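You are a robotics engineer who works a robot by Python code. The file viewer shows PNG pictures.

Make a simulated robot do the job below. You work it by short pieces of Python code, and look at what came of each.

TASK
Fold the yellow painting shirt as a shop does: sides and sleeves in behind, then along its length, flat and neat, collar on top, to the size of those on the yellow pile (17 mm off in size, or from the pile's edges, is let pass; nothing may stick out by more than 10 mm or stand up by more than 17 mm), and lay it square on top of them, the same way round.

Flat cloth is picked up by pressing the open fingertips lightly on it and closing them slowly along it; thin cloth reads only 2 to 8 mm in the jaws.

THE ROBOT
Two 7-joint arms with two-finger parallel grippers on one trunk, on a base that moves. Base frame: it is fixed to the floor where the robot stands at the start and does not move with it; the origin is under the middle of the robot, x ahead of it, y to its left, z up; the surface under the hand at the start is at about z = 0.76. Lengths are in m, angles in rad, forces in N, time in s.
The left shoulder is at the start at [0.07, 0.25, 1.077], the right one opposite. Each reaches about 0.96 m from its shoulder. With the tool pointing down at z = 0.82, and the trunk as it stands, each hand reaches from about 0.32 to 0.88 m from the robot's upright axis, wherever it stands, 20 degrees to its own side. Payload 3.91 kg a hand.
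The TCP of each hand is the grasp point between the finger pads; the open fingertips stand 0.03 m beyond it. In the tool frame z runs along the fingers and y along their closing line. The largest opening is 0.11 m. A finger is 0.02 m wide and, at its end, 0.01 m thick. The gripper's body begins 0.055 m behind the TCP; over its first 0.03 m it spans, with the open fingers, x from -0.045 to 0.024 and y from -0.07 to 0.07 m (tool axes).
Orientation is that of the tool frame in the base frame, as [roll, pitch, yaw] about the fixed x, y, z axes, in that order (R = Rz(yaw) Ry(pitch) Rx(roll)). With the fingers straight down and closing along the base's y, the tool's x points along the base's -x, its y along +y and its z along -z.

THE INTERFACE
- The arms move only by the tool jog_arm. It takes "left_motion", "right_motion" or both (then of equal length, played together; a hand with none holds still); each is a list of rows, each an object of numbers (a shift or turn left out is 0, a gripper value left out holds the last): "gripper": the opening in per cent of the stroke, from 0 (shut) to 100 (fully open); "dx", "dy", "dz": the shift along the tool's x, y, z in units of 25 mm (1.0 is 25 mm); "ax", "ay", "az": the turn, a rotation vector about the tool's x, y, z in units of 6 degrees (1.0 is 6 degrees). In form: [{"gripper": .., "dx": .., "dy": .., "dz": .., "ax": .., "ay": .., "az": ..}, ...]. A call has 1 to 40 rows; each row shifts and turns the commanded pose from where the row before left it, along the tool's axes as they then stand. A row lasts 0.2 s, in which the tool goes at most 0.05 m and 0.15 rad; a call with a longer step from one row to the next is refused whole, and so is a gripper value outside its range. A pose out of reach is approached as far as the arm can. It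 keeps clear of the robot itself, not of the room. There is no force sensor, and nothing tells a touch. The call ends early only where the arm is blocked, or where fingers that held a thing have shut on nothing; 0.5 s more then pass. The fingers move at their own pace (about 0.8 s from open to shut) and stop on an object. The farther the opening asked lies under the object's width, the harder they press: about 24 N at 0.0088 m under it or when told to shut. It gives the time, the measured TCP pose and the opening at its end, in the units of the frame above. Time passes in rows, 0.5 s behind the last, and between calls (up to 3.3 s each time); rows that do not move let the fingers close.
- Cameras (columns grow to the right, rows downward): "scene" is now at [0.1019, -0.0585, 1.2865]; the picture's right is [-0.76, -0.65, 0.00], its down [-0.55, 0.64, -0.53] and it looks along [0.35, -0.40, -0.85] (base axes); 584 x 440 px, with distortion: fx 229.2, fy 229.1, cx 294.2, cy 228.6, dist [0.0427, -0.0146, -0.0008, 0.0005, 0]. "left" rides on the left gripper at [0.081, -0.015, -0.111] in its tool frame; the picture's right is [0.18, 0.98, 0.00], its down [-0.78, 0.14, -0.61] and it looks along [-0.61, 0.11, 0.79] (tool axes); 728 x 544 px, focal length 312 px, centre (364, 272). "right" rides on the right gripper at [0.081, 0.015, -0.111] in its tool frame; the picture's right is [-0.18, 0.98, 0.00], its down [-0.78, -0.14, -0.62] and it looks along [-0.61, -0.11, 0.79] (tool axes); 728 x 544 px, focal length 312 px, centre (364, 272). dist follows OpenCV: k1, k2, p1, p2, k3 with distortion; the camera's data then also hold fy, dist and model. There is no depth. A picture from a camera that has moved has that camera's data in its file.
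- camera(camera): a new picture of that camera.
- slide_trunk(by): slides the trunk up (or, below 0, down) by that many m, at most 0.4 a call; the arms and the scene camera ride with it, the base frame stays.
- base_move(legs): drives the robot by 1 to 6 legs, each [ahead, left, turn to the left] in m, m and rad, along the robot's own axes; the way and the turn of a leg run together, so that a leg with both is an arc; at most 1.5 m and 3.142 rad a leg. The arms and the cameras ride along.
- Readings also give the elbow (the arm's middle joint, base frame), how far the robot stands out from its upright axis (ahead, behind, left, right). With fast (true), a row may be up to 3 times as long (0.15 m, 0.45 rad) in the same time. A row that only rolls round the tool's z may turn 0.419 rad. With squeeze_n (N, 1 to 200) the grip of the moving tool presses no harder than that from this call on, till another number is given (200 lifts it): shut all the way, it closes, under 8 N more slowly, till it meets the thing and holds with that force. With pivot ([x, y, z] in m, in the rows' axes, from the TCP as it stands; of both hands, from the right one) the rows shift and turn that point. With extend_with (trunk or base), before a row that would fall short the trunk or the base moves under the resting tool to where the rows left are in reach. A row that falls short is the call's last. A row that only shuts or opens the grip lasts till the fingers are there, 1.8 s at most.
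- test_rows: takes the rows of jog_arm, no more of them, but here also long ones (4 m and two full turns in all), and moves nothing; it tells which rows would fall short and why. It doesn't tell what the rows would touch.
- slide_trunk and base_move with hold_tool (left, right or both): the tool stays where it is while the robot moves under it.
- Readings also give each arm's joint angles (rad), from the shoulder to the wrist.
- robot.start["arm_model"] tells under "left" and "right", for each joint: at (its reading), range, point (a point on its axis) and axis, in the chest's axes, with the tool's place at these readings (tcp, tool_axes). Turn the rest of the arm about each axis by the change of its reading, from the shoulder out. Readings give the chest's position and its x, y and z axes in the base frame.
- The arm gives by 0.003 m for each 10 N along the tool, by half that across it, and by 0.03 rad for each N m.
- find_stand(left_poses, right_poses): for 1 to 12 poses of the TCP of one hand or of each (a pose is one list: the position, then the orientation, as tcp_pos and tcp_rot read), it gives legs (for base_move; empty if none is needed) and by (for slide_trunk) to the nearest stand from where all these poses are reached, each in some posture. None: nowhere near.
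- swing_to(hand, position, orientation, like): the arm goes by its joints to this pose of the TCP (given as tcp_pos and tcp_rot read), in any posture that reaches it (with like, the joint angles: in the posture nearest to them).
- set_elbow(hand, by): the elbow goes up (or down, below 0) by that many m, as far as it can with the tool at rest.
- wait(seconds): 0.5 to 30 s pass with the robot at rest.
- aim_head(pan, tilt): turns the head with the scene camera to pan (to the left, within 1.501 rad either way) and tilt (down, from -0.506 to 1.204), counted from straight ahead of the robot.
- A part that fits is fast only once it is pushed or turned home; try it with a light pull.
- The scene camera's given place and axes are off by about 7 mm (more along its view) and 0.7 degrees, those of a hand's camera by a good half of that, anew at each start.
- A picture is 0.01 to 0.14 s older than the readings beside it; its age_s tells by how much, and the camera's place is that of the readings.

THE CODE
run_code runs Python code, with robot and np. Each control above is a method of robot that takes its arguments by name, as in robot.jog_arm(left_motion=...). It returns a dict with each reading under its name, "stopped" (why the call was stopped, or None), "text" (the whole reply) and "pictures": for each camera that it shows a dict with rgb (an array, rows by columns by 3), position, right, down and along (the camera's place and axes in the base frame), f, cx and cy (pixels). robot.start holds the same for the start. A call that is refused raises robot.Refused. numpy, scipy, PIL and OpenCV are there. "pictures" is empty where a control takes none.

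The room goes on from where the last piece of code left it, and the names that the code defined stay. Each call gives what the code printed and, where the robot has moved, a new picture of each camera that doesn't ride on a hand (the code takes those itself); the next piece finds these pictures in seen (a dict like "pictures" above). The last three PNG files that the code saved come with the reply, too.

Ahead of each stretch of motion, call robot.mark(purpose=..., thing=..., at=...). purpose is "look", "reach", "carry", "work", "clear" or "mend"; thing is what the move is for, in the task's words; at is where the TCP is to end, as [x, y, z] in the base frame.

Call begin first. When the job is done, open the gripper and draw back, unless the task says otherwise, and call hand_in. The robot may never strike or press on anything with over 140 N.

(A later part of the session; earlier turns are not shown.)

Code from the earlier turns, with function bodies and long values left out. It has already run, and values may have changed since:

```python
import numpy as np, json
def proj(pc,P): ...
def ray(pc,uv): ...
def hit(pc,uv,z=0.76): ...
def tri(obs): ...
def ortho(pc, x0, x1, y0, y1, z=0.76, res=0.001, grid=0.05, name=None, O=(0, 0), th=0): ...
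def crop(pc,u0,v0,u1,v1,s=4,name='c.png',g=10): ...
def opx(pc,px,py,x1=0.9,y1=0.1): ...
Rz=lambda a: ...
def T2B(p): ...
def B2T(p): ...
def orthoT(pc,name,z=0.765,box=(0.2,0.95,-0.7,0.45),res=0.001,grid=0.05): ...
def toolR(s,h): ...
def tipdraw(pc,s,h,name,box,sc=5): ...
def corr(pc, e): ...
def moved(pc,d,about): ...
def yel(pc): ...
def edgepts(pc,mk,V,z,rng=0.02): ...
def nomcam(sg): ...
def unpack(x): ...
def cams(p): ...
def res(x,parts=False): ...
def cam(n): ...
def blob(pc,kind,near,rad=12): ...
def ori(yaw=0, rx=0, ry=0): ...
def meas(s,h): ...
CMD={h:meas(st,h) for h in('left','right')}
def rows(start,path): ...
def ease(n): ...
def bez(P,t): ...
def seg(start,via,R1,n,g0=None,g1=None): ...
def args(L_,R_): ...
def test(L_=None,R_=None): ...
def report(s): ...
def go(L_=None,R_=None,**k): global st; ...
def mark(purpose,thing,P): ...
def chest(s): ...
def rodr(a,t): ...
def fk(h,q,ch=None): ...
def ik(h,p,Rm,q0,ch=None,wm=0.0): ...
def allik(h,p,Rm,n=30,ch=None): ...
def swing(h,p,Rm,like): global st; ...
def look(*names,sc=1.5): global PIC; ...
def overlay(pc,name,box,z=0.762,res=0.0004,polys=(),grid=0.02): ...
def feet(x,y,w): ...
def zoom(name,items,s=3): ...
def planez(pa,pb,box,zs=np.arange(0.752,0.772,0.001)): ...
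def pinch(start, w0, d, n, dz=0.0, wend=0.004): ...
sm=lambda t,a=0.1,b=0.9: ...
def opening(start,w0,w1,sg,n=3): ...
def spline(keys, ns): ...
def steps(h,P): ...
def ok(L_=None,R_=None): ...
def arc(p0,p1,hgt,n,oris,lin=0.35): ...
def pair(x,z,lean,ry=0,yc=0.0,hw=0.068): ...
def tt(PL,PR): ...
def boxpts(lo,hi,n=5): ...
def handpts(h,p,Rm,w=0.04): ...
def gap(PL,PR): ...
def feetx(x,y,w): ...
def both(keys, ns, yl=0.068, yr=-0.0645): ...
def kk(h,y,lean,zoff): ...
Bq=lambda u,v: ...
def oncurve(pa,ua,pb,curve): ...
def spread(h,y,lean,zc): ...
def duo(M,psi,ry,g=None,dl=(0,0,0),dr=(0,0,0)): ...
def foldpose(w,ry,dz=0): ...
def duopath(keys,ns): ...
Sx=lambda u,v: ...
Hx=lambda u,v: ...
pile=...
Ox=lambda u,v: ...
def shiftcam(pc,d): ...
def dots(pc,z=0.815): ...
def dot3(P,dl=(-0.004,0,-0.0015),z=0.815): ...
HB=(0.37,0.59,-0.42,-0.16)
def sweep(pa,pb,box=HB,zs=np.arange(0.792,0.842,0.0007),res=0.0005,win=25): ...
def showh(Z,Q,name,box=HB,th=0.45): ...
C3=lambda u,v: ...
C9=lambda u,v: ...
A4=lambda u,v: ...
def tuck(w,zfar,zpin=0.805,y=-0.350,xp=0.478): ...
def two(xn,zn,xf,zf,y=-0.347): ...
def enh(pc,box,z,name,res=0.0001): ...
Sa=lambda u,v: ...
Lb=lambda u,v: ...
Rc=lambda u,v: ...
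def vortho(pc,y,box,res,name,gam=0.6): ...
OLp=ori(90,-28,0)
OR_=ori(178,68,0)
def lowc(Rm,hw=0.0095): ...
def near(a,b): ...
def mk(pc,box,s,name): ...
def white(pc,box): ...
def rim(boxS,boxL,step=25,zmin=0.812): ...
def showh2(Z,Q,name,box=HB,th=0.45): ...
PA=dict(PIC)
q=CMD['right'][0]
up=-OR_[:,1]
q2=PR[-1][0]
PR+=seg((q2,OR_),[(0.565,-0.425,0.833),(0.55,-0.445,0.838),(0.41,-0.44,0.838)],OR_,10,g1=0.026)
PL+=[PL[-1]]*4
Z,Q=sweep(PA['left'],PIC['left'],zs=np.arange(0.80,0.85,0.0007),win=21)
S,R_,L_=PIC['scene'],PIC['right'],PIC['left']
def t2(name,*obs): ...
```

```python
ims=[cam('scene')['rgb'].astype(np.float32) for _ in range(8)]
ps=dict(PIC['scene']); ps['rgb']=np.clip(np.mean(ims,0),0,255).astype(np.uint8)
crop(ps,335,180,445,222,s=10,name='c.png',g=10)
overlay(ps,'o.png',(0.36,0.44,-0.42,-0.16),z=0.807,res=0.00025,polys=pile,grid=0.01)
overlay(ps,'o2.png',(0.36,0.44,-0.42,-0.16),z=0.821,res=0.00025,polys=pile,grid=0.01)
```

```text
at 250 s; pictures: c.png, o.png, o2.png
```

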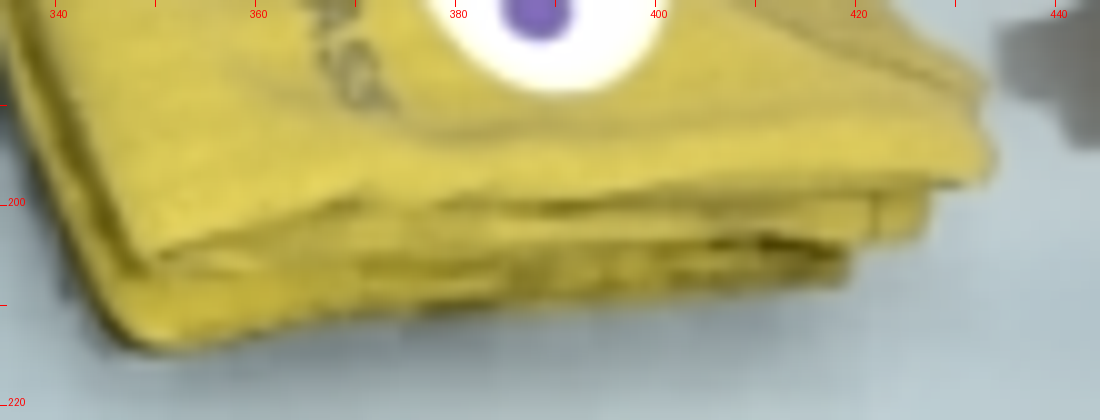

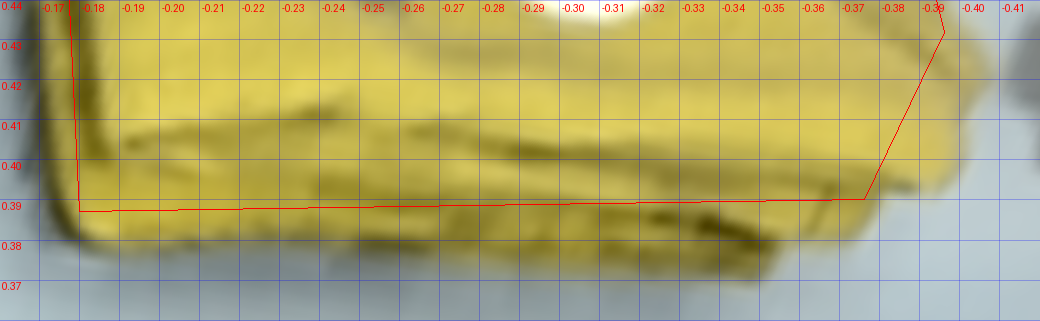

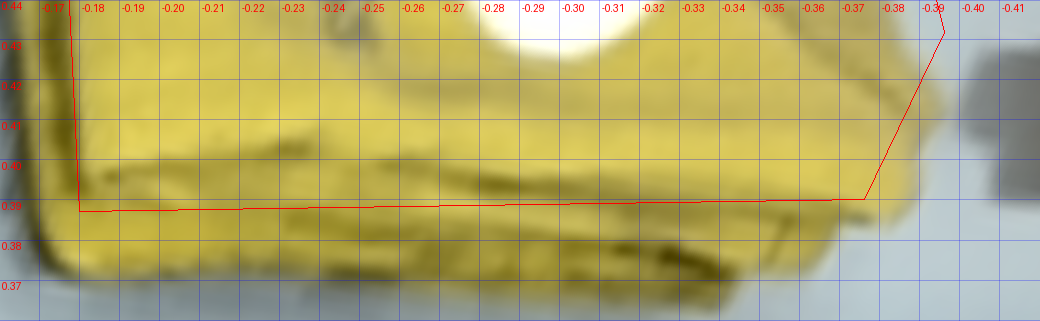

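```python
OL2=ori(90,-18,0); c=lowc(OL2); c[0]=0
a=np.array([0.484,-0.205,0.8115])-c
PL=seg(CMD['left'],[a+[0.002,-0.002,0.04],a],OL2,8,g1=0.10); PL+=[PL[-1]]
if ok(PL):
    mark('work','yellow painting shirt: square it on the pile',PL); go(PL)
look('left','right')
```

```text
[(np.float64(0.018), np.float64(0.006))] every row is in reach
left tip [ 0.4824 -0.2134  0.8162] err mm [-1.6  1.1  1.6] rot err deg [-0.22 -0.09  0.09] grip 0.1001 elbow [0.47 0.21 1.14] q [1.731, -0.047, -1.866, 1.6, -1.435, 0.948, 0.054]
right tip [ 0.4091 -0.4401  0.8381] err mm [-0.9 -0.1  0.1] rot err deg [ 0.    0.15 -0.21] grip 0.0262 elbow [ 0.04 -0.59  0.88] q [-0.223, 1.023, 0.372, 1.693, 2.248, -1.716, -2.997]
t 251.9 stopped None chest [-0.1183, -0.1717, 1.0765]
at 252 s; pictures: scene, left.png, right.png
```

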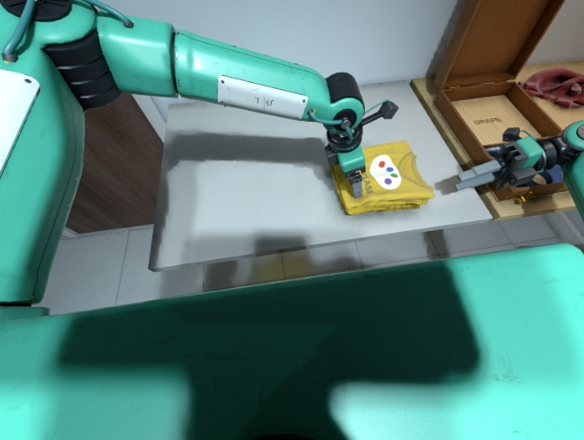

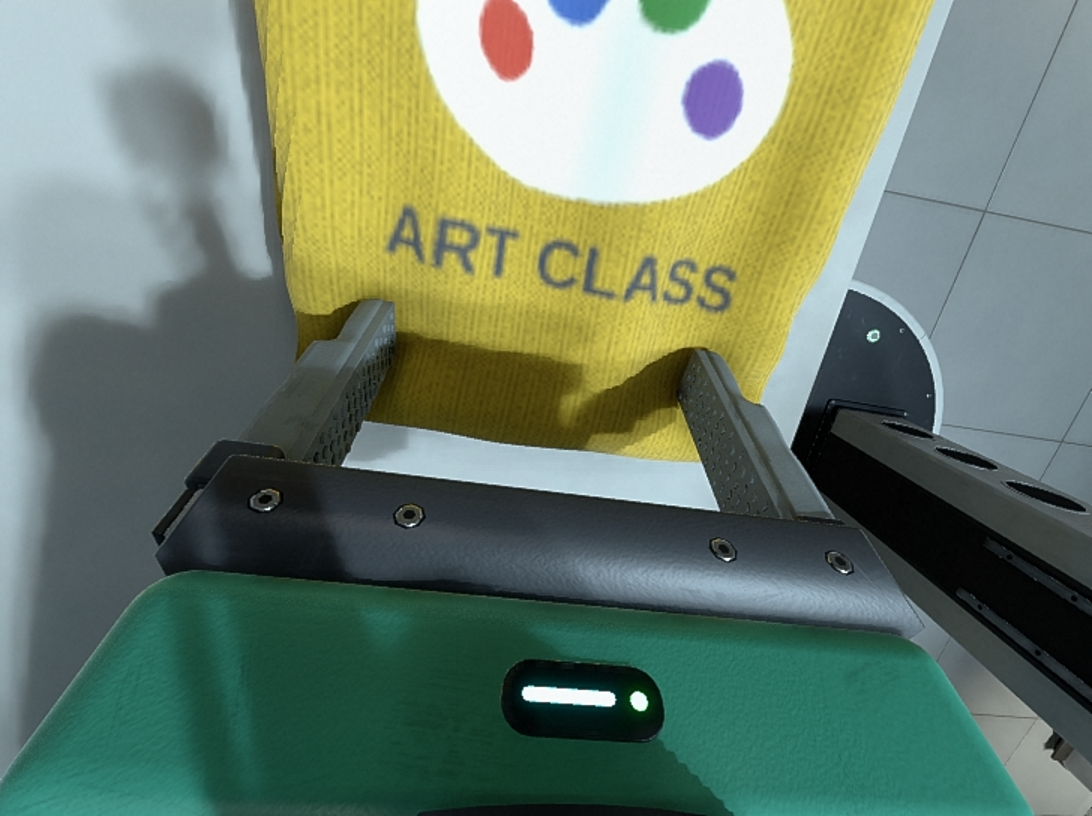

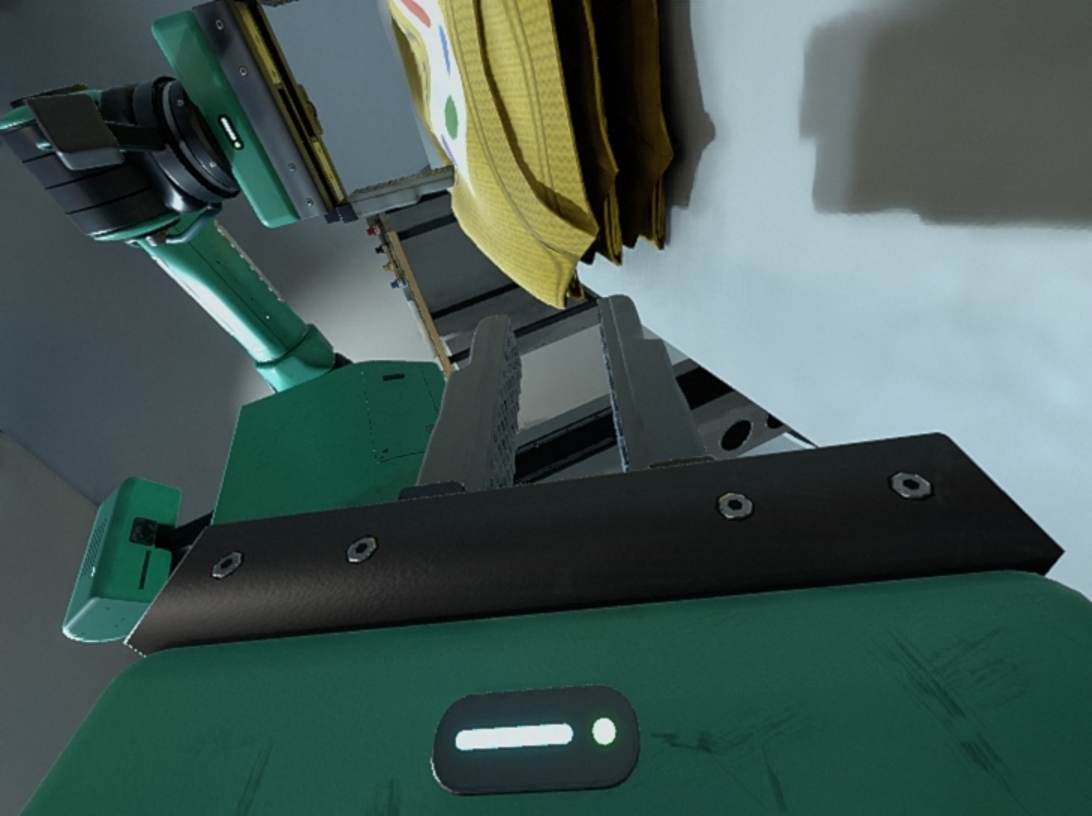

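```python
a=CMD['left'][0]+[0,0,-0.0006]; e=a+[-0.0045,0.0078,0]; OL3=Rz(np.radians(1.0))@OL2
PL=[(a,OL2,0.10)]+seg((a,OL2),[e],OL3,5,g1=0.10)+[(e,OL3,0.10)]
PL+=seg((e,OL3),[e+[0,0,0.04],(0.475,-0.255,0.955)],ori(90,-24,0),8,g1=0.10)
PL[-3:]=[(p,R,0.11) for p,R,_ in PL[-3:]]
if ok(PL):
    mark('work','yellow painting shirt: square it on the pile',PL); go(PL)
look('left','right'); PA=dict(PIC)
overlay(PIC['left'],'o.png',(0.37,0.60,-0.42,-0.15),z=0.82,res=0.00027,polys=pile,grid=0.01)
```

```text
[(np.float64(0.026), np.float64(0.017))] every row is in reach
left tip [ 0.4736 -0.254   0.9561] err mm [-1.4  1.   1.1] rot err deg [-0.01 -0.19  0.15] grip 0.1099 elbow [0.46 0.21 1.19] q [1.871, -0.059, -1.669, 1.557, -1.288, 1.044, 0.035]
right tip [ 0.4095 -0.44    0.8381] err mm [-0.5 -0.   0.1] rot err deg [ 0.    0.15 -0.21] grip 0.0262 elbow [ 0.04 -0.59  0.88] q [-0.223, 1.023, 0.372, 1.695, 2.25, -1.716, -2.995]
t 255.9 stopped None chest [-0.118, -0.1719, 1.0762]
at 256 s; pictures: scene, left.png, right.png, o.png
```

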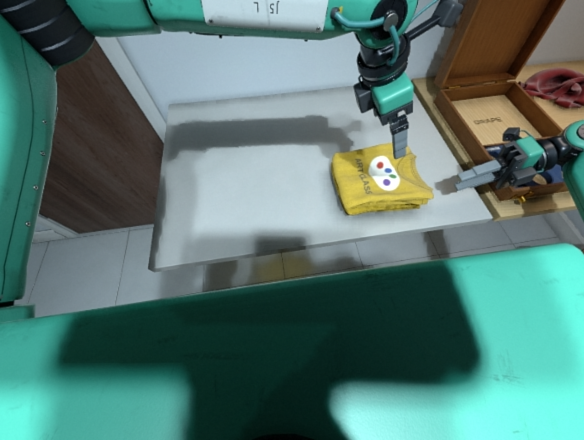

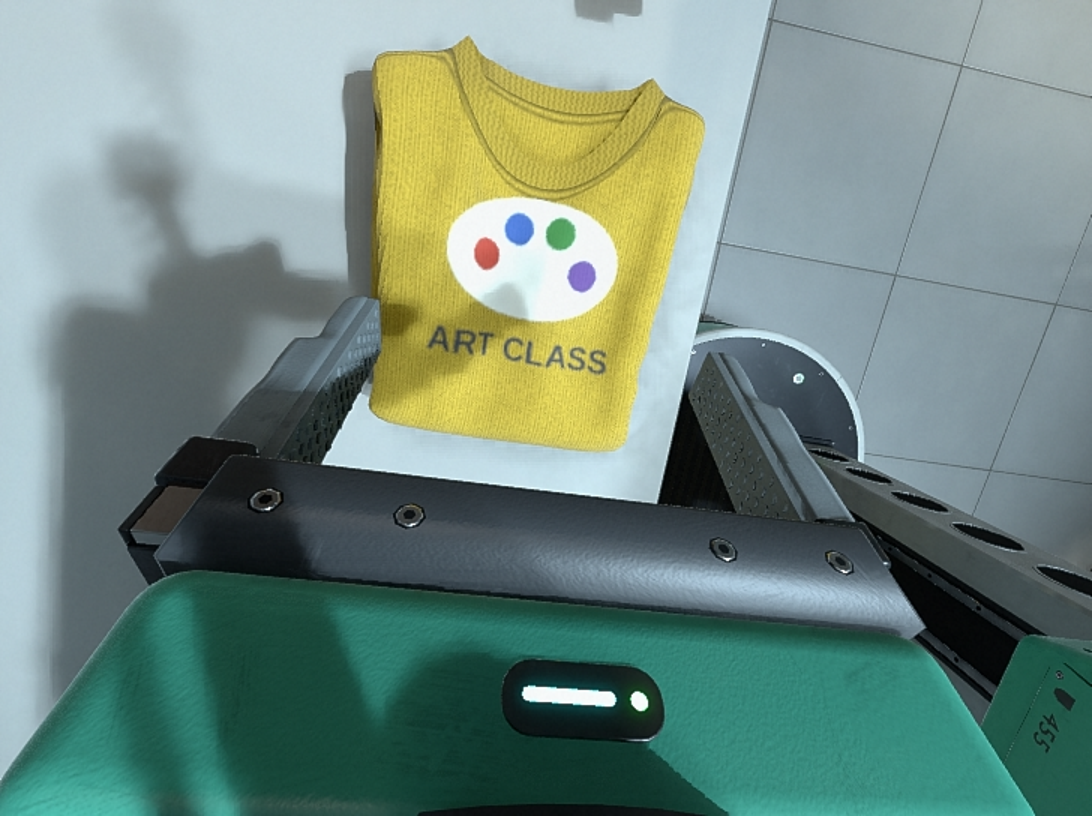

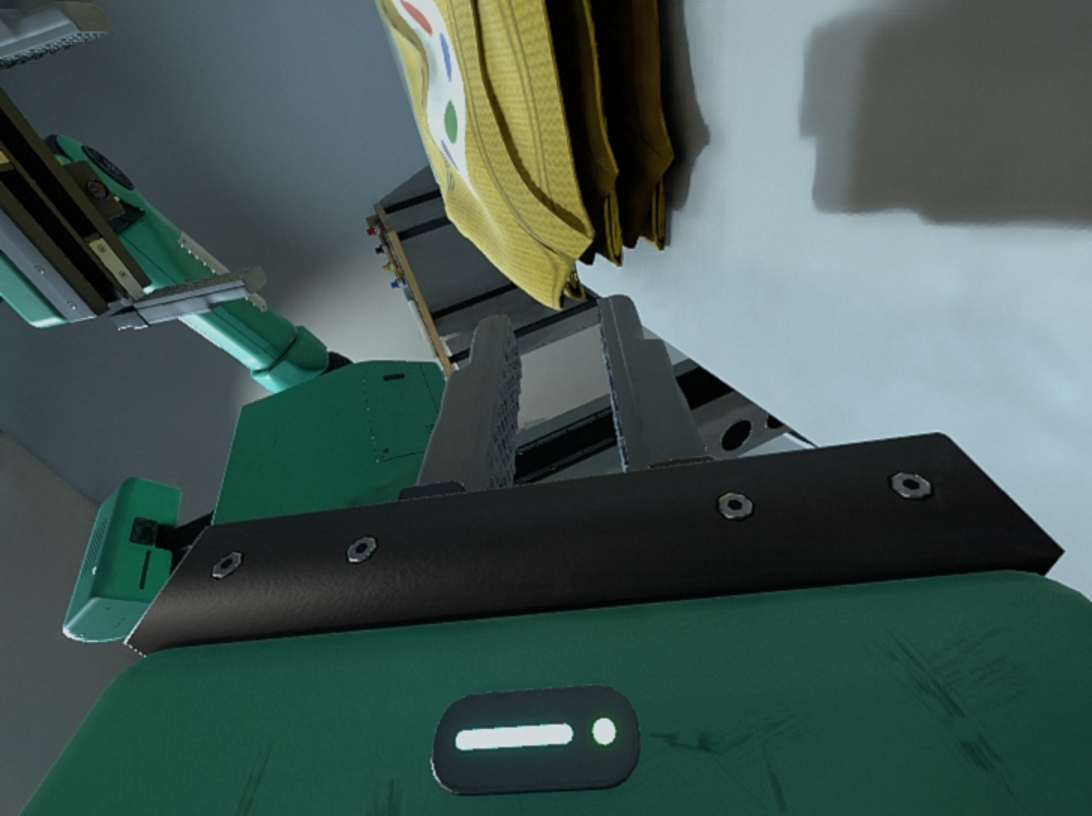

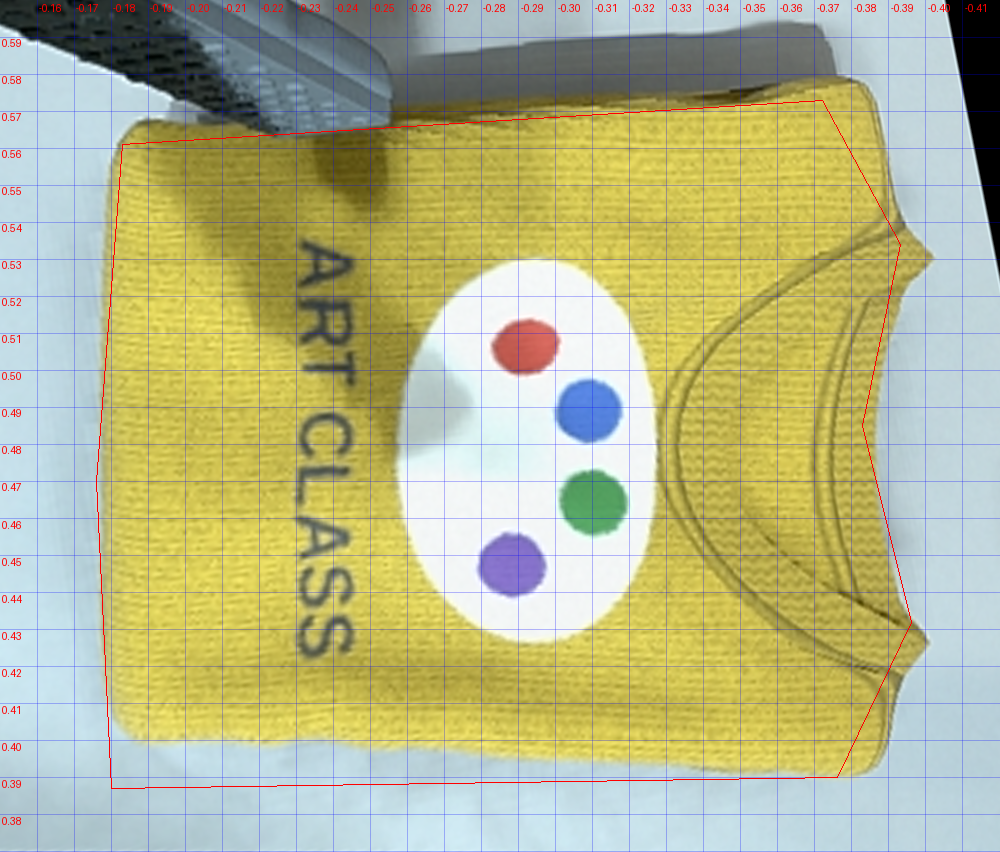

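```python
PL=seg(CMD['left'],[(0.432,-0.245,0.965)],ori(90,-24,0),6,g1=0.11)
ORh=Rz(np.radians(-22))@ori(172,62,0)
PR=seg(CMD['right'],[(0.37,-0.45,0.865),(0.335,-0.445,0.885)],ORh,6,g1=0.08)
for i,g in enumerate((0.03,0.04,0.055,0.07)): PR[i]=(PR[i][0],PR[i][1],g)
print(gap(PL,PR))
if ok(PL,PR):
    mark('clear','yellow painting shirt',PR); go(PL,PR)
look('left','right')
Z,Q=sweep(PA['left'],PIC['left'],zs=np.arange(0.80,0.85,0.0007),win=25); showh2(Z,Q,'h.png')
print({k:B2T(v['position']).round(3) for k,v in PIC.items()})
```

```text
0.184
[(np.float64(0.009), np.float64(0.0)), (np.float64(0.021), np.float64(0.094))] every row is in reach
left tip [ 0.4302 -0.2437  0.9655] err mm [-1.8  1.3  0.5] rot err deg [-0.01 -0.19  0.15] grip 0.1099 elbow [0.46 0.22 1.21] q [1.916, -0.038, -1.656, 1.686, -1.306, 1.023, 0.154]
right tip [ 0.3343 -0.4461  0.8854] err mm [-0.7 -1.1  0.4] rot err deg [-0.26  0.05  0.04] grip 0.0798 elbow [-0.08 -0.54  0.86] q [-0.637, 0.815, 0.962, 2.063, 2.136, -1.587, -2.564]
t 257.5 stopped None chest [-0.1189, -0.1715, 1.0762]
[ 8.4 20.3 24.5 29.4 37.1] 0.7048513986013986
{'scene': array([ 0.123, -0.009,  1.282]), 'left': array([ 0.444, -0.259,  1.126]), 'right': array([ 0.35 , -0.586,  0.93 ])}
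at 257 s; pictures: scene, left.png, right.png, h.png
```

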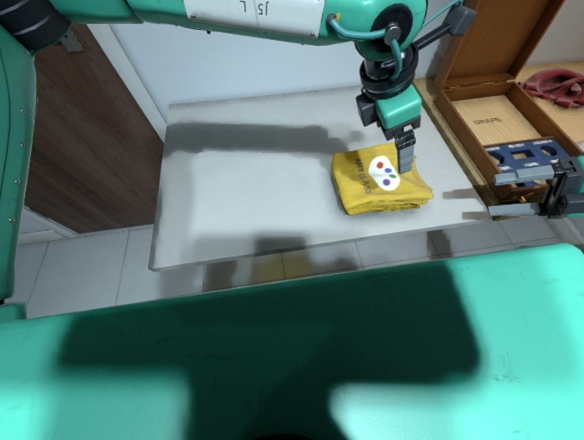

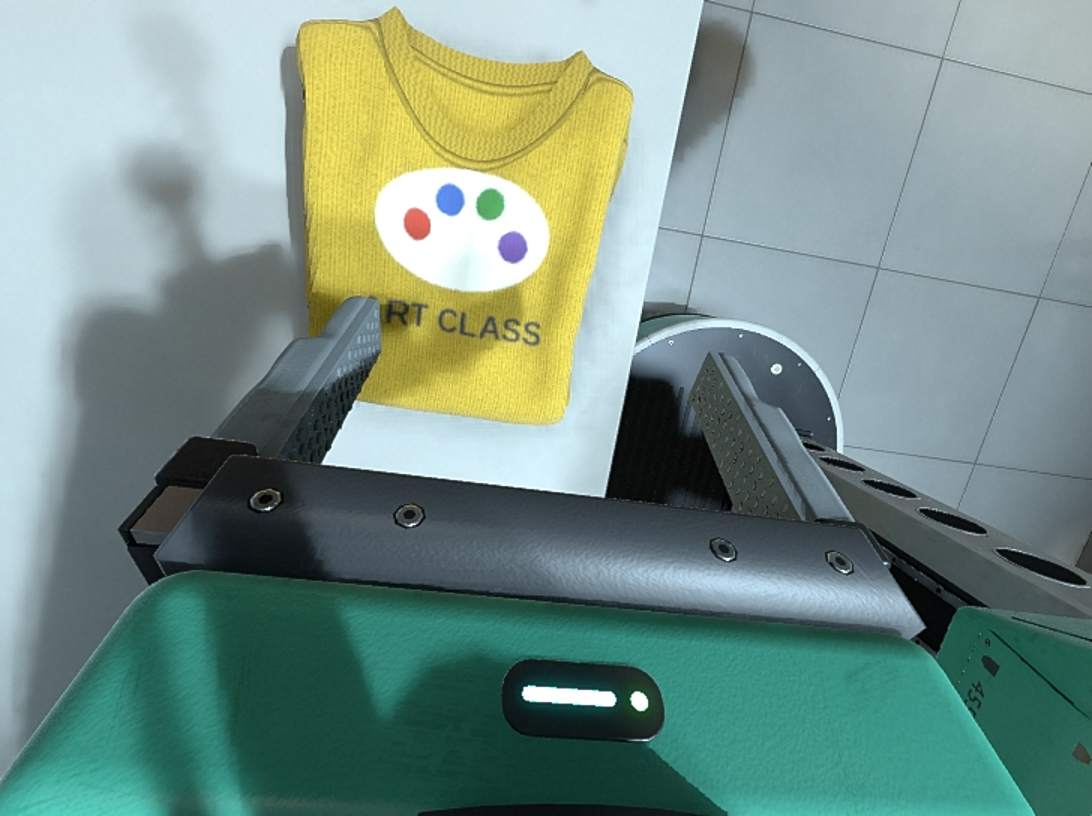

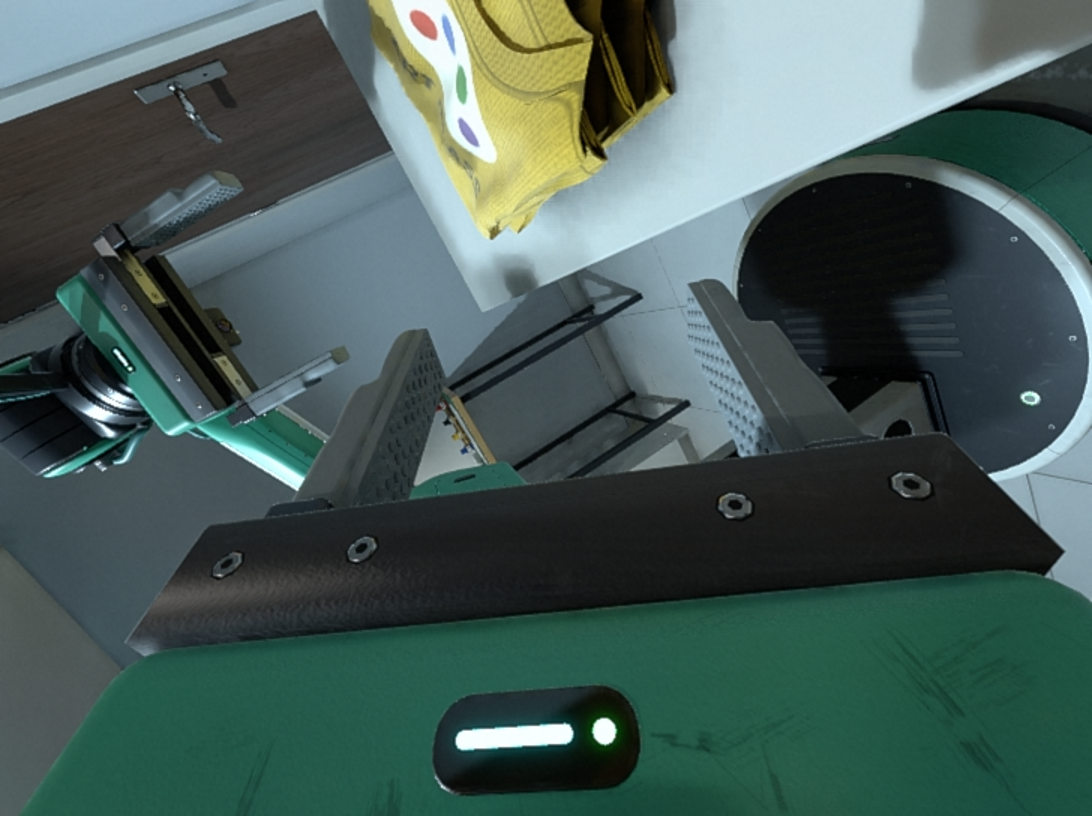

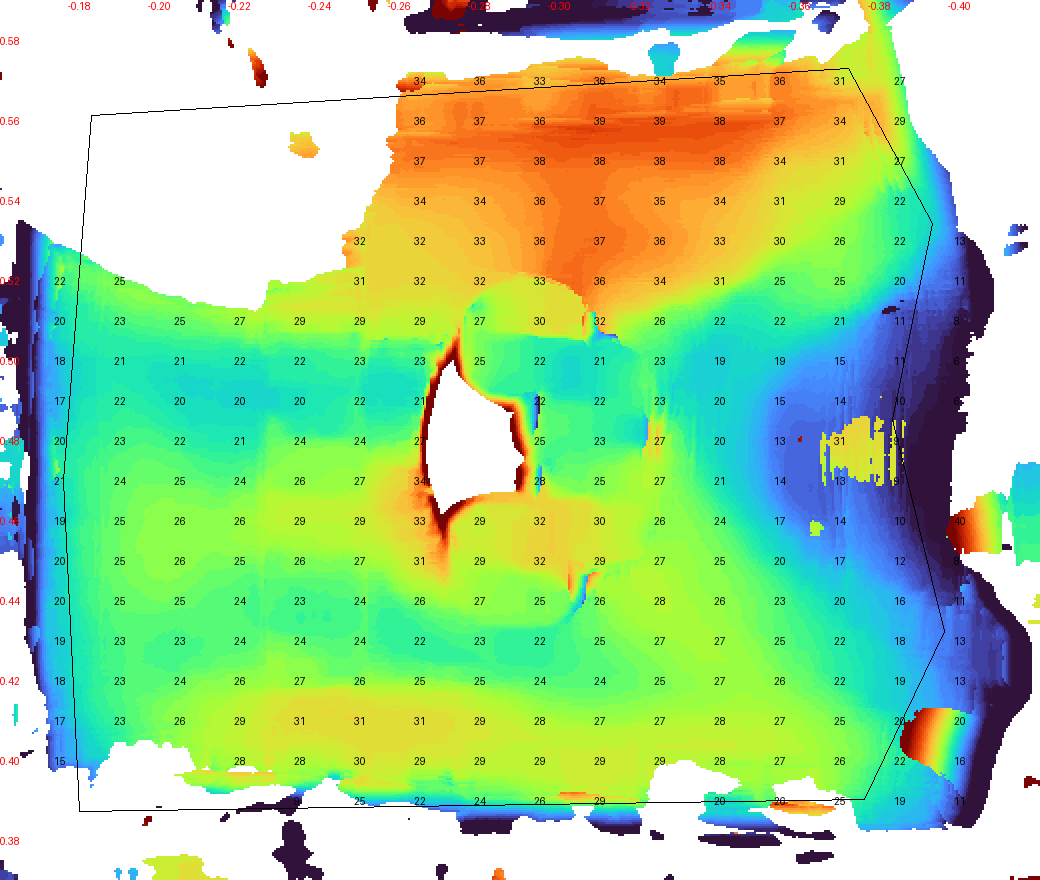

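```python
def zat(Z,Q,x,y,r=6):
    i=int((HB[1]-x)/0.0005); j=int((HB[3]-y)/0.0005); w=Z[i-r:i+r,j-r:j+r][Q[i-r:i+r,j-r:j+r]>0.45]; return np.median(w) if w.size else np.nan
Lc=shiftcam(PIC['left'],(-0.004,0,-0.0015)); Dl=dots(Lc,0.82); Ds=dots(PIC['scene'],0.82); Da=dots(PA['left'],0.82); Db=dots(PIC['left'],0.82); Dr=dots(PIC['right'],0.82)
for k in('red','blue','green','purple'):
    X,e=tri([(Lc,Dl[k]),(PIC['scene'],Ds[k])]); X2,e2=tri([(PA['left'],Da[k]),(PIC['left'],Db[k])])
    s=f'{k} scene+left {B2T(X).round(4)} {np.round(e,1)}  left+left {B2T(X2).round(4)} {np.round(e2,1)}'
    if k in Dr: X3,e3=tri([(Lc,Dl[k]),(PIC['right'],Dr[k])]); s+=f'  right+left {B2T(X3).round(4)} {np.round(e3,1)}'
    print(s)
rim((366,150,400,195),(245,106,372,198),step=30)
mk(PIC['right'],(230,0,470,170),4,'b.png')
overlay(PIC['left'],'o.png',(0.37,0.60,-0.42,-0.15),z=0.815,res=0.00027,polys=pile,grid=0.01)
```

```text
red scene+left [ 0.5025 -0.292   0.8227] [0. 0.]  left+left [ 0.506  -0.2916  0.8266] [0.1 0.1]  right+left [ 0.5029 -0.2921  0.8253] [1.2 1.5]
blue scene+left [ 0.4855 -0.3093  0.8181] [0. 0.]  left+left [ 0.4892 -0.3088  0.8218] [0.2 0.2]  right+left [ 0.4859 -0.3092  0.8212] [1.2 1.6]
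green scene+left [ 0.4609 -0.31    0.8241] [0.3 0.1]  left+left [ 0.4649 -0.3093  0.8273] [0.2 0.2]  right+left [ 0.4612 -0.3093  0.8279] [0.5 0.6]
purple scene+left [ 0.4445 -0.2882  0.826 ] [0.2 0.1]  left+left [ 0.4486 -0.2877  0.8294] [0.2 0.2]  right+left [ 0.4443 -0.2876  0.8295] [0.4 0.4]
[294. 111.] [ 0.492 -0.326  0.82 ] 0.04
[289. 112.] [ 0.496 -0.325  0.82 ] 0.03
[284. 112.] [ 0.5   -0.324  0.82 ] 0.04
[279. 113.] [ 0.504 -0.322  0.822] 0.04
[274. 114.] [ 0.508 -0.32   0.825] 0.05
[269. 115.] [ 0.511 -0.317  0.829] 0.08
[264. 117.] [ 0.514 -0.314  0.831] 0.11
[259. 121.] [ 0.518 -0.31   0.833] 0.07
[254. 125.] [ 0.521 -0.306  0.835] 0.06
[251. 130.] [ 0.523 -0.302  0.834] 0.04
[250. 135.] [ 0.524 -0.298  0.834] 0.04
[249. 140.] [ 0.525 -0.294  0.833] 0.07
[249. 145.] [ 0.524 -0.29   0.833] 0.04
[249. 150.] [ 0.524 -0.286  0.833] 0.04
[251. 155.] [ 0.522 -0.282  0.833] 0.05
[253. 160.] [ 0.52  -0.279  0.835] 0.03
[256. 165.] [ 0.517 -0.275  0.834] 0.04
[259. 169.] [ 0.52  -0.273  0.812] 0.05
[263. 174.] [ 0.514 -0.269  0.818] 0.03
[268. 178.] [ 0.51  -0.266  0.817] 0.03
[273. 181.] [ 0.505 -0.264  0.817] 0.04
[278. 185.] [ 0.501 -0.261  0.817] 0.05
[283. 187.] [ 0.496 -0.26   0.815] 0.06
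[288. 190.] [ 0.491 -0.258  0.815] 0.05
at 257 s; pictures: b.png, o.png
```

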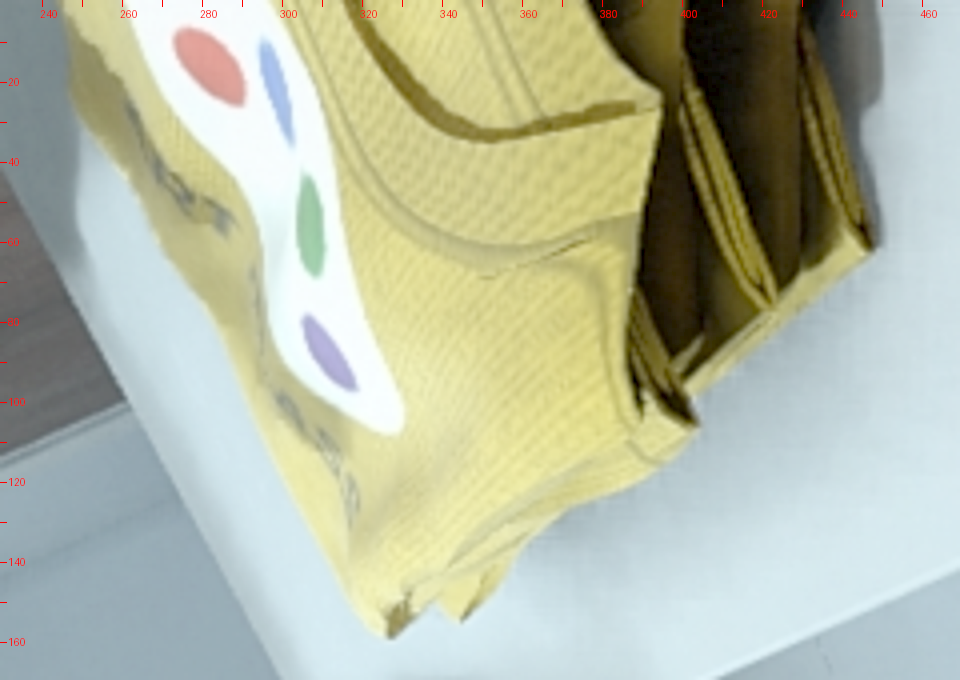

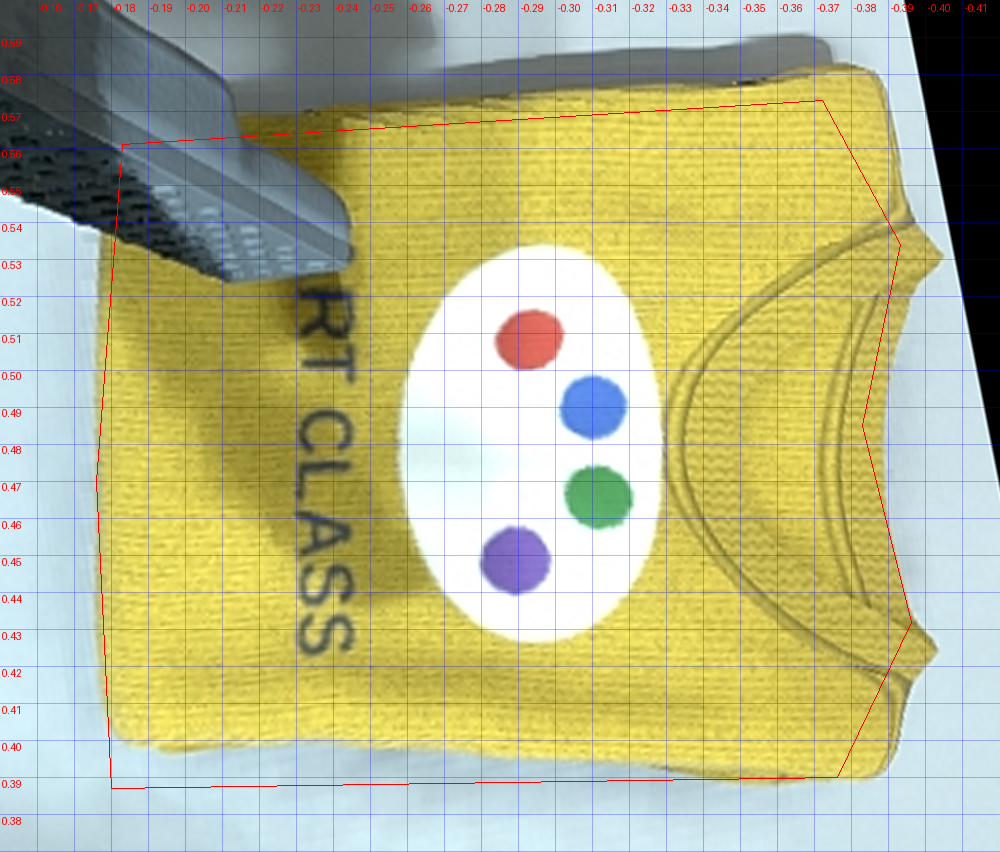

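```python
OL4=ori(90,-20,0); c=lowc(OL4); c[0]=0
P0=[np.array([0.5445,y,0.8165])-c for y in(-0.275,-0.303,-0.331)]
PL=seg(CMD['left'],[(0.53,-0.275,0.92),P0[0]+[0,0,0.045],P0[0]],OL4,9,g1=0.018)
for i,g in enumerate((0.095,0.08,0.06,0.045,0.03)): PL[i]=(PL[i][0],PL[i][1],g)
PL+=[(P0[0],OL4,0.018)]*2
for a,b in zip(P0[:-1],P0[1:]):
    PL+=[(a+[0,0,0.012],OL4,0.018),(a+[0,-0.003,0.026],OL4,0.018),((a+b)/2+[0,0,0.030],OL4,0.018),(b+[0,0.002,0.026],OL4,0.018),(b+[0,0,0.012],OL4,0.018)]+[(b,OL4,0.018)]*3
n=len(PL)
PL+=seg((P0[-1],OL4),[P0[-1]+[0,0,0.04],(0.545,-0.275,0.925)],ori(90,-24,0),7,g1=0.11)
for i,g in enumerate((0.018,0.018,0.03,0.055,0.08,0.10)): PL[n+i]=(PL[n+i][0],PL[n+i][1],g)
print(len(PL))
if ok(PL):
    mark('work','yellow painting shirt: pat the far side flat',PL); go(PL)
look('left'); PA=dict(PIC)
overlay(PIC['left'],'o.png',(0.37,0.60,-0.42,-0.15),z=0.825,res=0.00027,polys=pile,grid=0.01)
```

```text
34
[(np.float64(0.03), np.float64(0.013))] every row is in reach
left tip [ 0.5434 -0.2735  0.9256] err mm [-1.6  1.5  0.6] rot err deg [0.34 0.08 0.03] grip 0.1099 elbow [0.47 0.18 1.16] q [1.777, -0.129, -1.693, 1.299, -1.264, 1.073, -0.173]
right tip [ 0.3342 -0.4461  0.885 ] err mm [-0.8 -1.1  0. ] rot err deg [-0.16 -0.    0.25] grip 0.0798 elbow [-0.08 -0.54  0.86] q [-0.635, 0.812, 0.956, 2.061, 2.136, -1.588, -2.571]
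t 264.8 stopped None chest [-0.1188, -0.172, 1.0777]
at 265 s; pictures: scene, left.png, o.png
```

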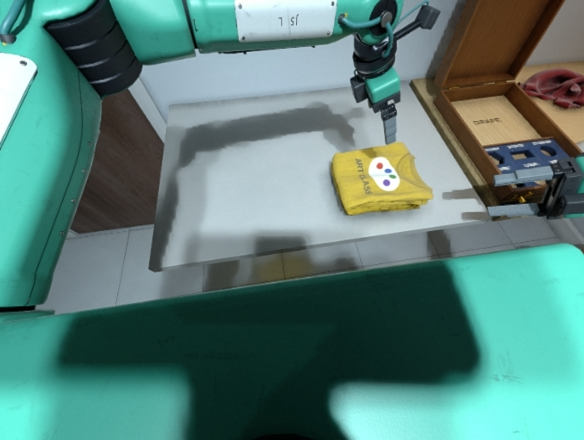

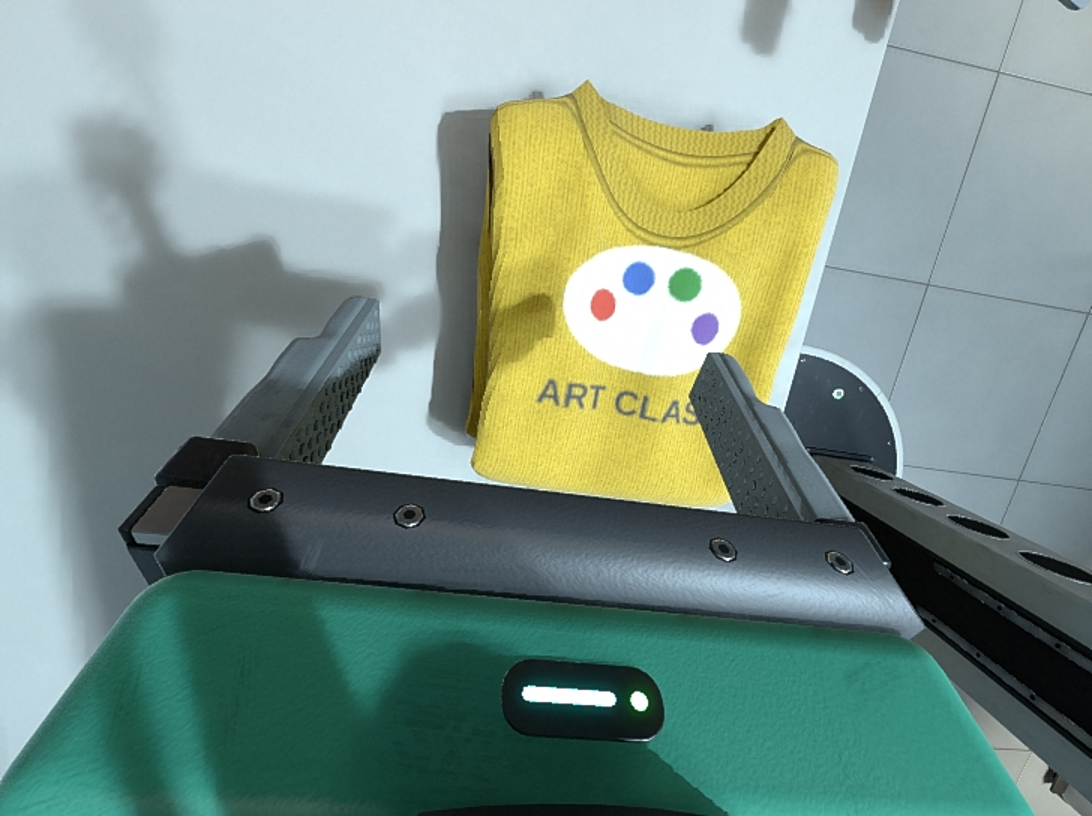

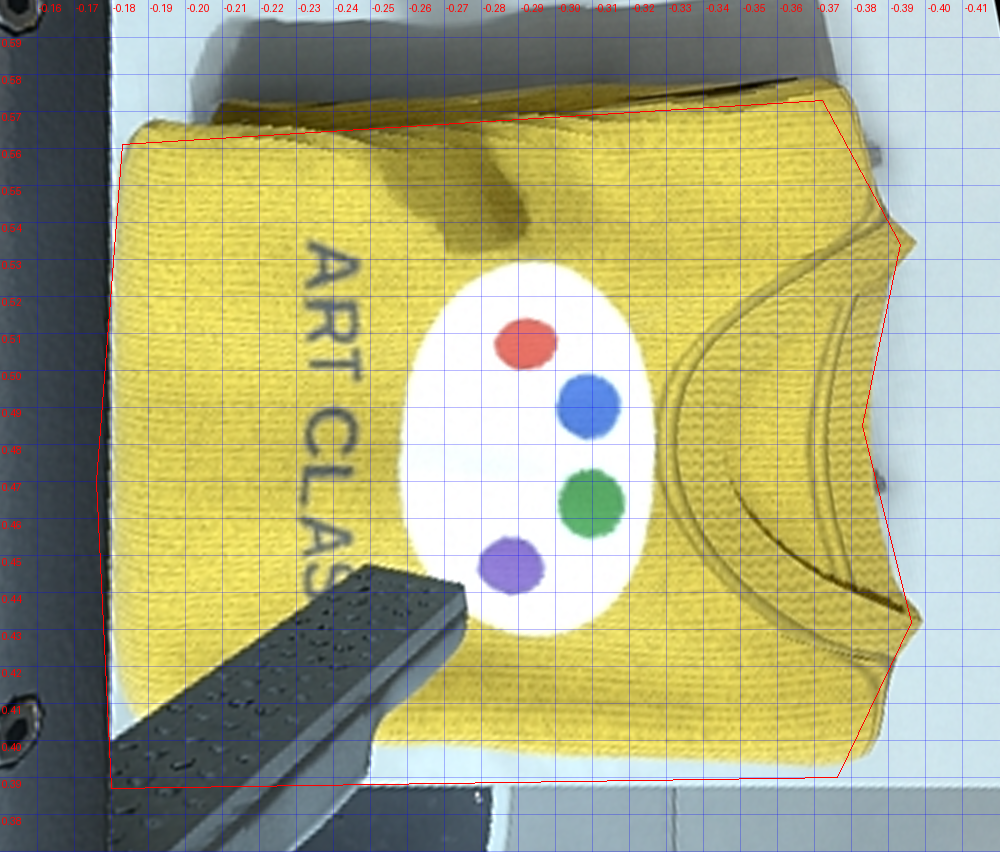

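```python
PL=seg(CMD['left'],[(0.503,-0.268,0.935)],ori(90,-24,0),4,g1=0.11)
if ok(PL):
    mark('clear','yellow painting shirt',PL); go(PL)
look('left')
Z,Q=sweep(PA['left'],PIC['left'],zs=np.arange(0.80,0.85,0.0007),win=23); showh2(Z,Q,'h.png')
def chk():
    Lc=shiftcam(PIC['left'],(-0.004,0,-0.0015)); Dl=dots(Lc,0.82); Ds=dots(PIC['scene'],0.82); Da=dots(PA['left'],0.82); Db=dots(PIC['left'],0.82); Dr=dots(PIC['right'],0.82)
    for k in('red','blue','green','purple'):
        X,e=tri([(Lc,Dl[k]),(PIC['scene'],Ds[k])]); X2,e2=tri([(PA['left'],Da[k]),(PIC['left'],Db[k])]); X3,e3=tri([(Lc,Dl[k]),(PIC['right'],Dr[k])])
        print(f'{k} scene+left {B2T(X).round(4)} left+left {B2T(X2).round(4)} right+left {B2T(X3).round(4)}')
chk()
```

```text
[(np.float64(0.013), np.float64(0.0))] every row is in reach
left tip [ 0.5013 -0.2659  0.9356] err mm [-1.7  2.1  0.6] rot err deg [0.34 0.08 0.03] grip 0.1099 elbow [0.46 0.19 1.17] q [1.82, -0.096, -1.689, 1.449, -1.286, 1.047, -0.049]
right tip [ 0.3342 -0.4459  0.885 ] err mm [-0.8 -0.9  0. ] rot err deg [-0.16 -0.    0.25] grip 0.0798 elbow [-0.08 -0.54  0.86] q [-0.635, 0.813, 0.956, 2.061, 2.136, -1.588, -2.571]
t 265.9 stopped None chest [-0.1189, -0.1719, 1.0777]
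[ 6.3 18.9 23.8 27.3 32.9] 0.6866258741258742
red scene+left [ 0.5026 -0.2921  0.821 ] left+left [ 0.5067 -0.292   0.8223] right+left [ 0.5036 -0.2923  0.8234]
blue scene+left [ 0.4851 -0.3094  0.8186] left+left [ 0.4892 -0.3092  0.8206] right+left [ 0.4862 -0.3094  0.8212]
green scene+left [ 0.4606 -0.3094  0.8256] left+left [ 0.4644 -0.3096  0.8259] right+left [ 0.4614 -0.3094  0.8281]
Traceback (most recent call last):
  File "code136", line 11, in <module>
    chk()
    ~~~^^
  File "code136", line 9, in chk
    X,e=tri([(Lc,Dl[k]),(PIC['scene'],Ds[k])]); X2,e2=tri([(PA['left'],Da[k]),(PIC['left'],Db[k])]); X3,e3=tri([(Lc,Dl[k]),(PIC['right'],Dr[k])])
                                                                                                                                         ~~^^^
KeyError: 'purple'
at 266 s; pictures: scene, left.png, h.png
```

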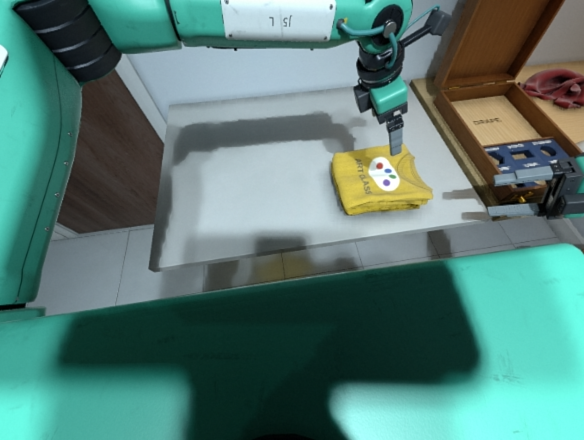

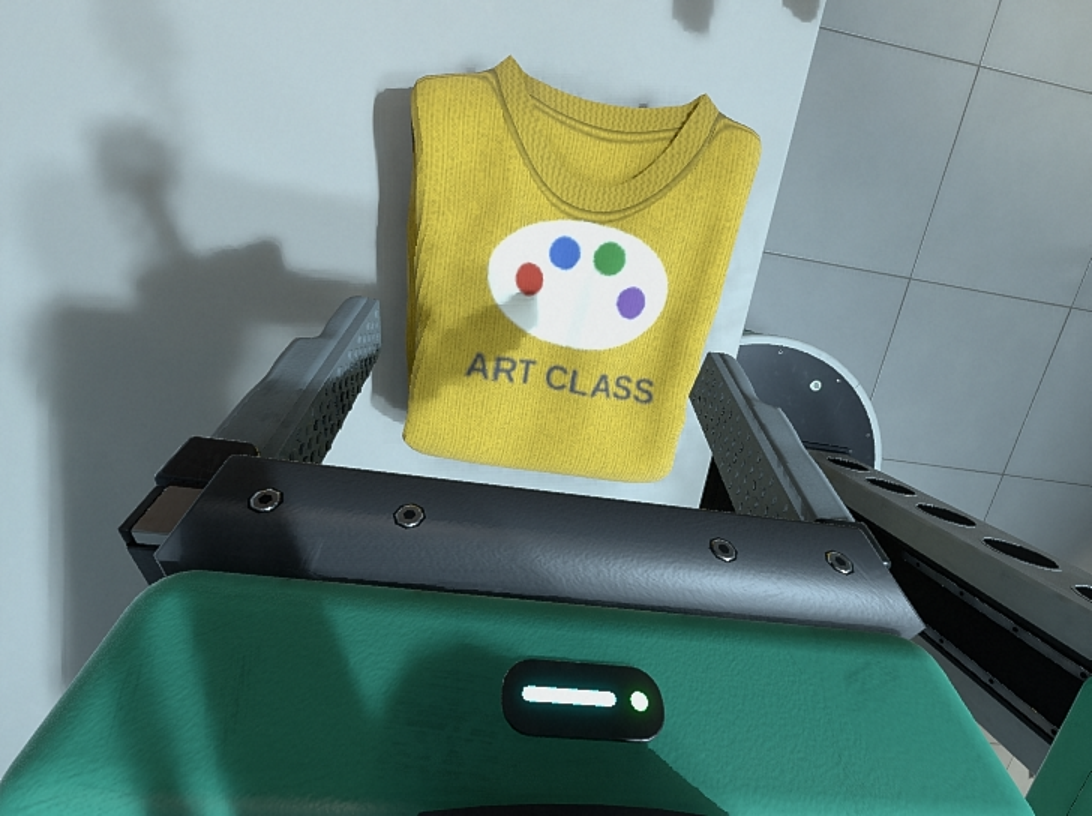

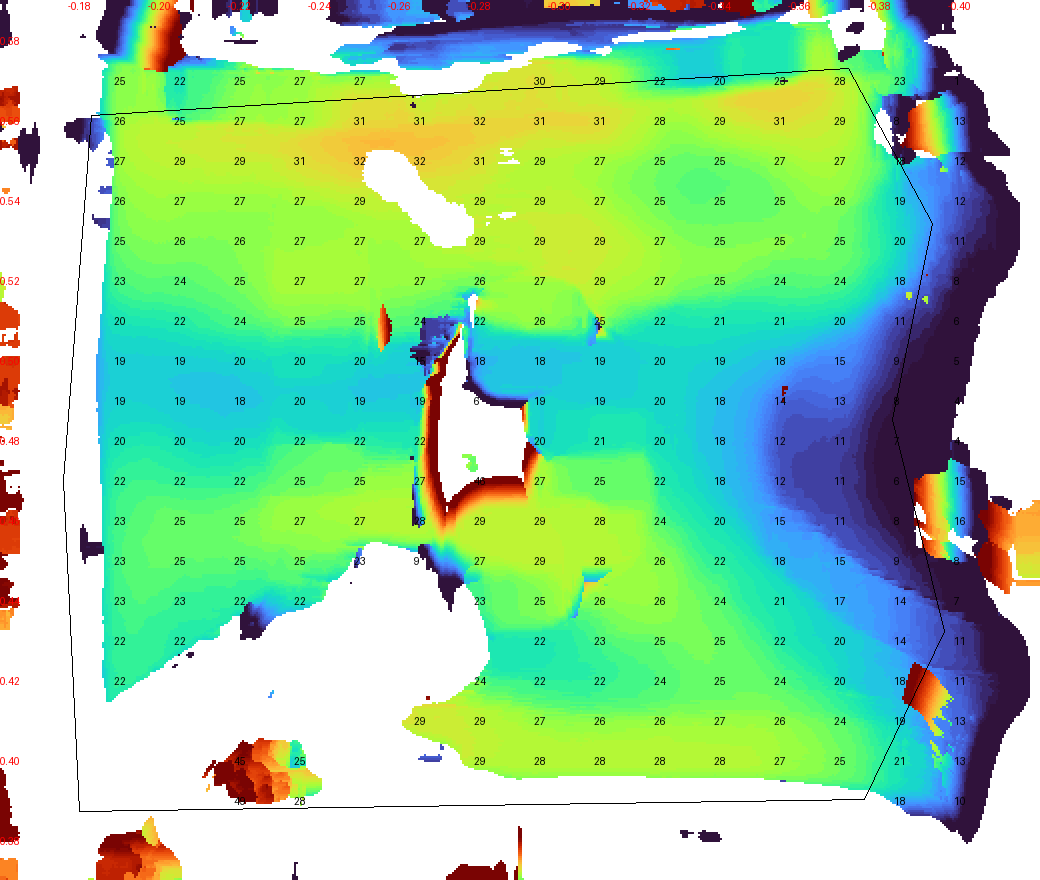

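```python
PB=dict(PIC)
PL=seg(CMD['left'],[(0.46,-0.23,0.96),(0.42,-0.12,0.98)],ori(80,-24,0),7,g1=0.11)
if ok(PL):
    mark('clear','yellow painting shirt',PL); go(PL)
look('scene')
ims=[cam('scene')['rgb'].astype(np.float32) for _ in range(6)]
ps=dict(PIC['scene']); ps['rgb']=np.clip(np.mean(ims,0),0,255).astype(np.uint8)
crop(ps,315,130,455,230,s=7,name='c.png',g=10)
mk(PIC['right'],(300,0,470,170),6,'b.png')
overlay(PB['left'],'o.png',(0.37,0.60,-0.42,-0.15),z=0.815,res=0.00027,polys=pile,grid=0.01)
```

```text
[(np.float64(0.034), np.float64(0.032))] every row is in reach
left tip [ 0.4184 -0.1187  0.9806] err mm [-1.6  1.3  0.6] rot err deg [ 0.2  -0.22  0.18] grip 0.1099 elbow [0.45 0.34 1.22] q [1.948, 0.274, -1.637, 1.997, -1.293, 1.045, -0.017]
right tip [ 0.3343 -0.4462  0.885 ] err mm [-0.7 -1.2 -0. ] rot err deg [-0.11  0.1   0.26] grip 0.0798 elbow [-0.08 -0.54  0.86] q [-0.635, 0.815, 0.96, 2.059, 2.14, -1.59, -2.567]
t 267.9 stopped None chest [-0.1188, -0.1714, 1.0756]
at 268 s; pictures: scene, c.png, b.png, o.png
```

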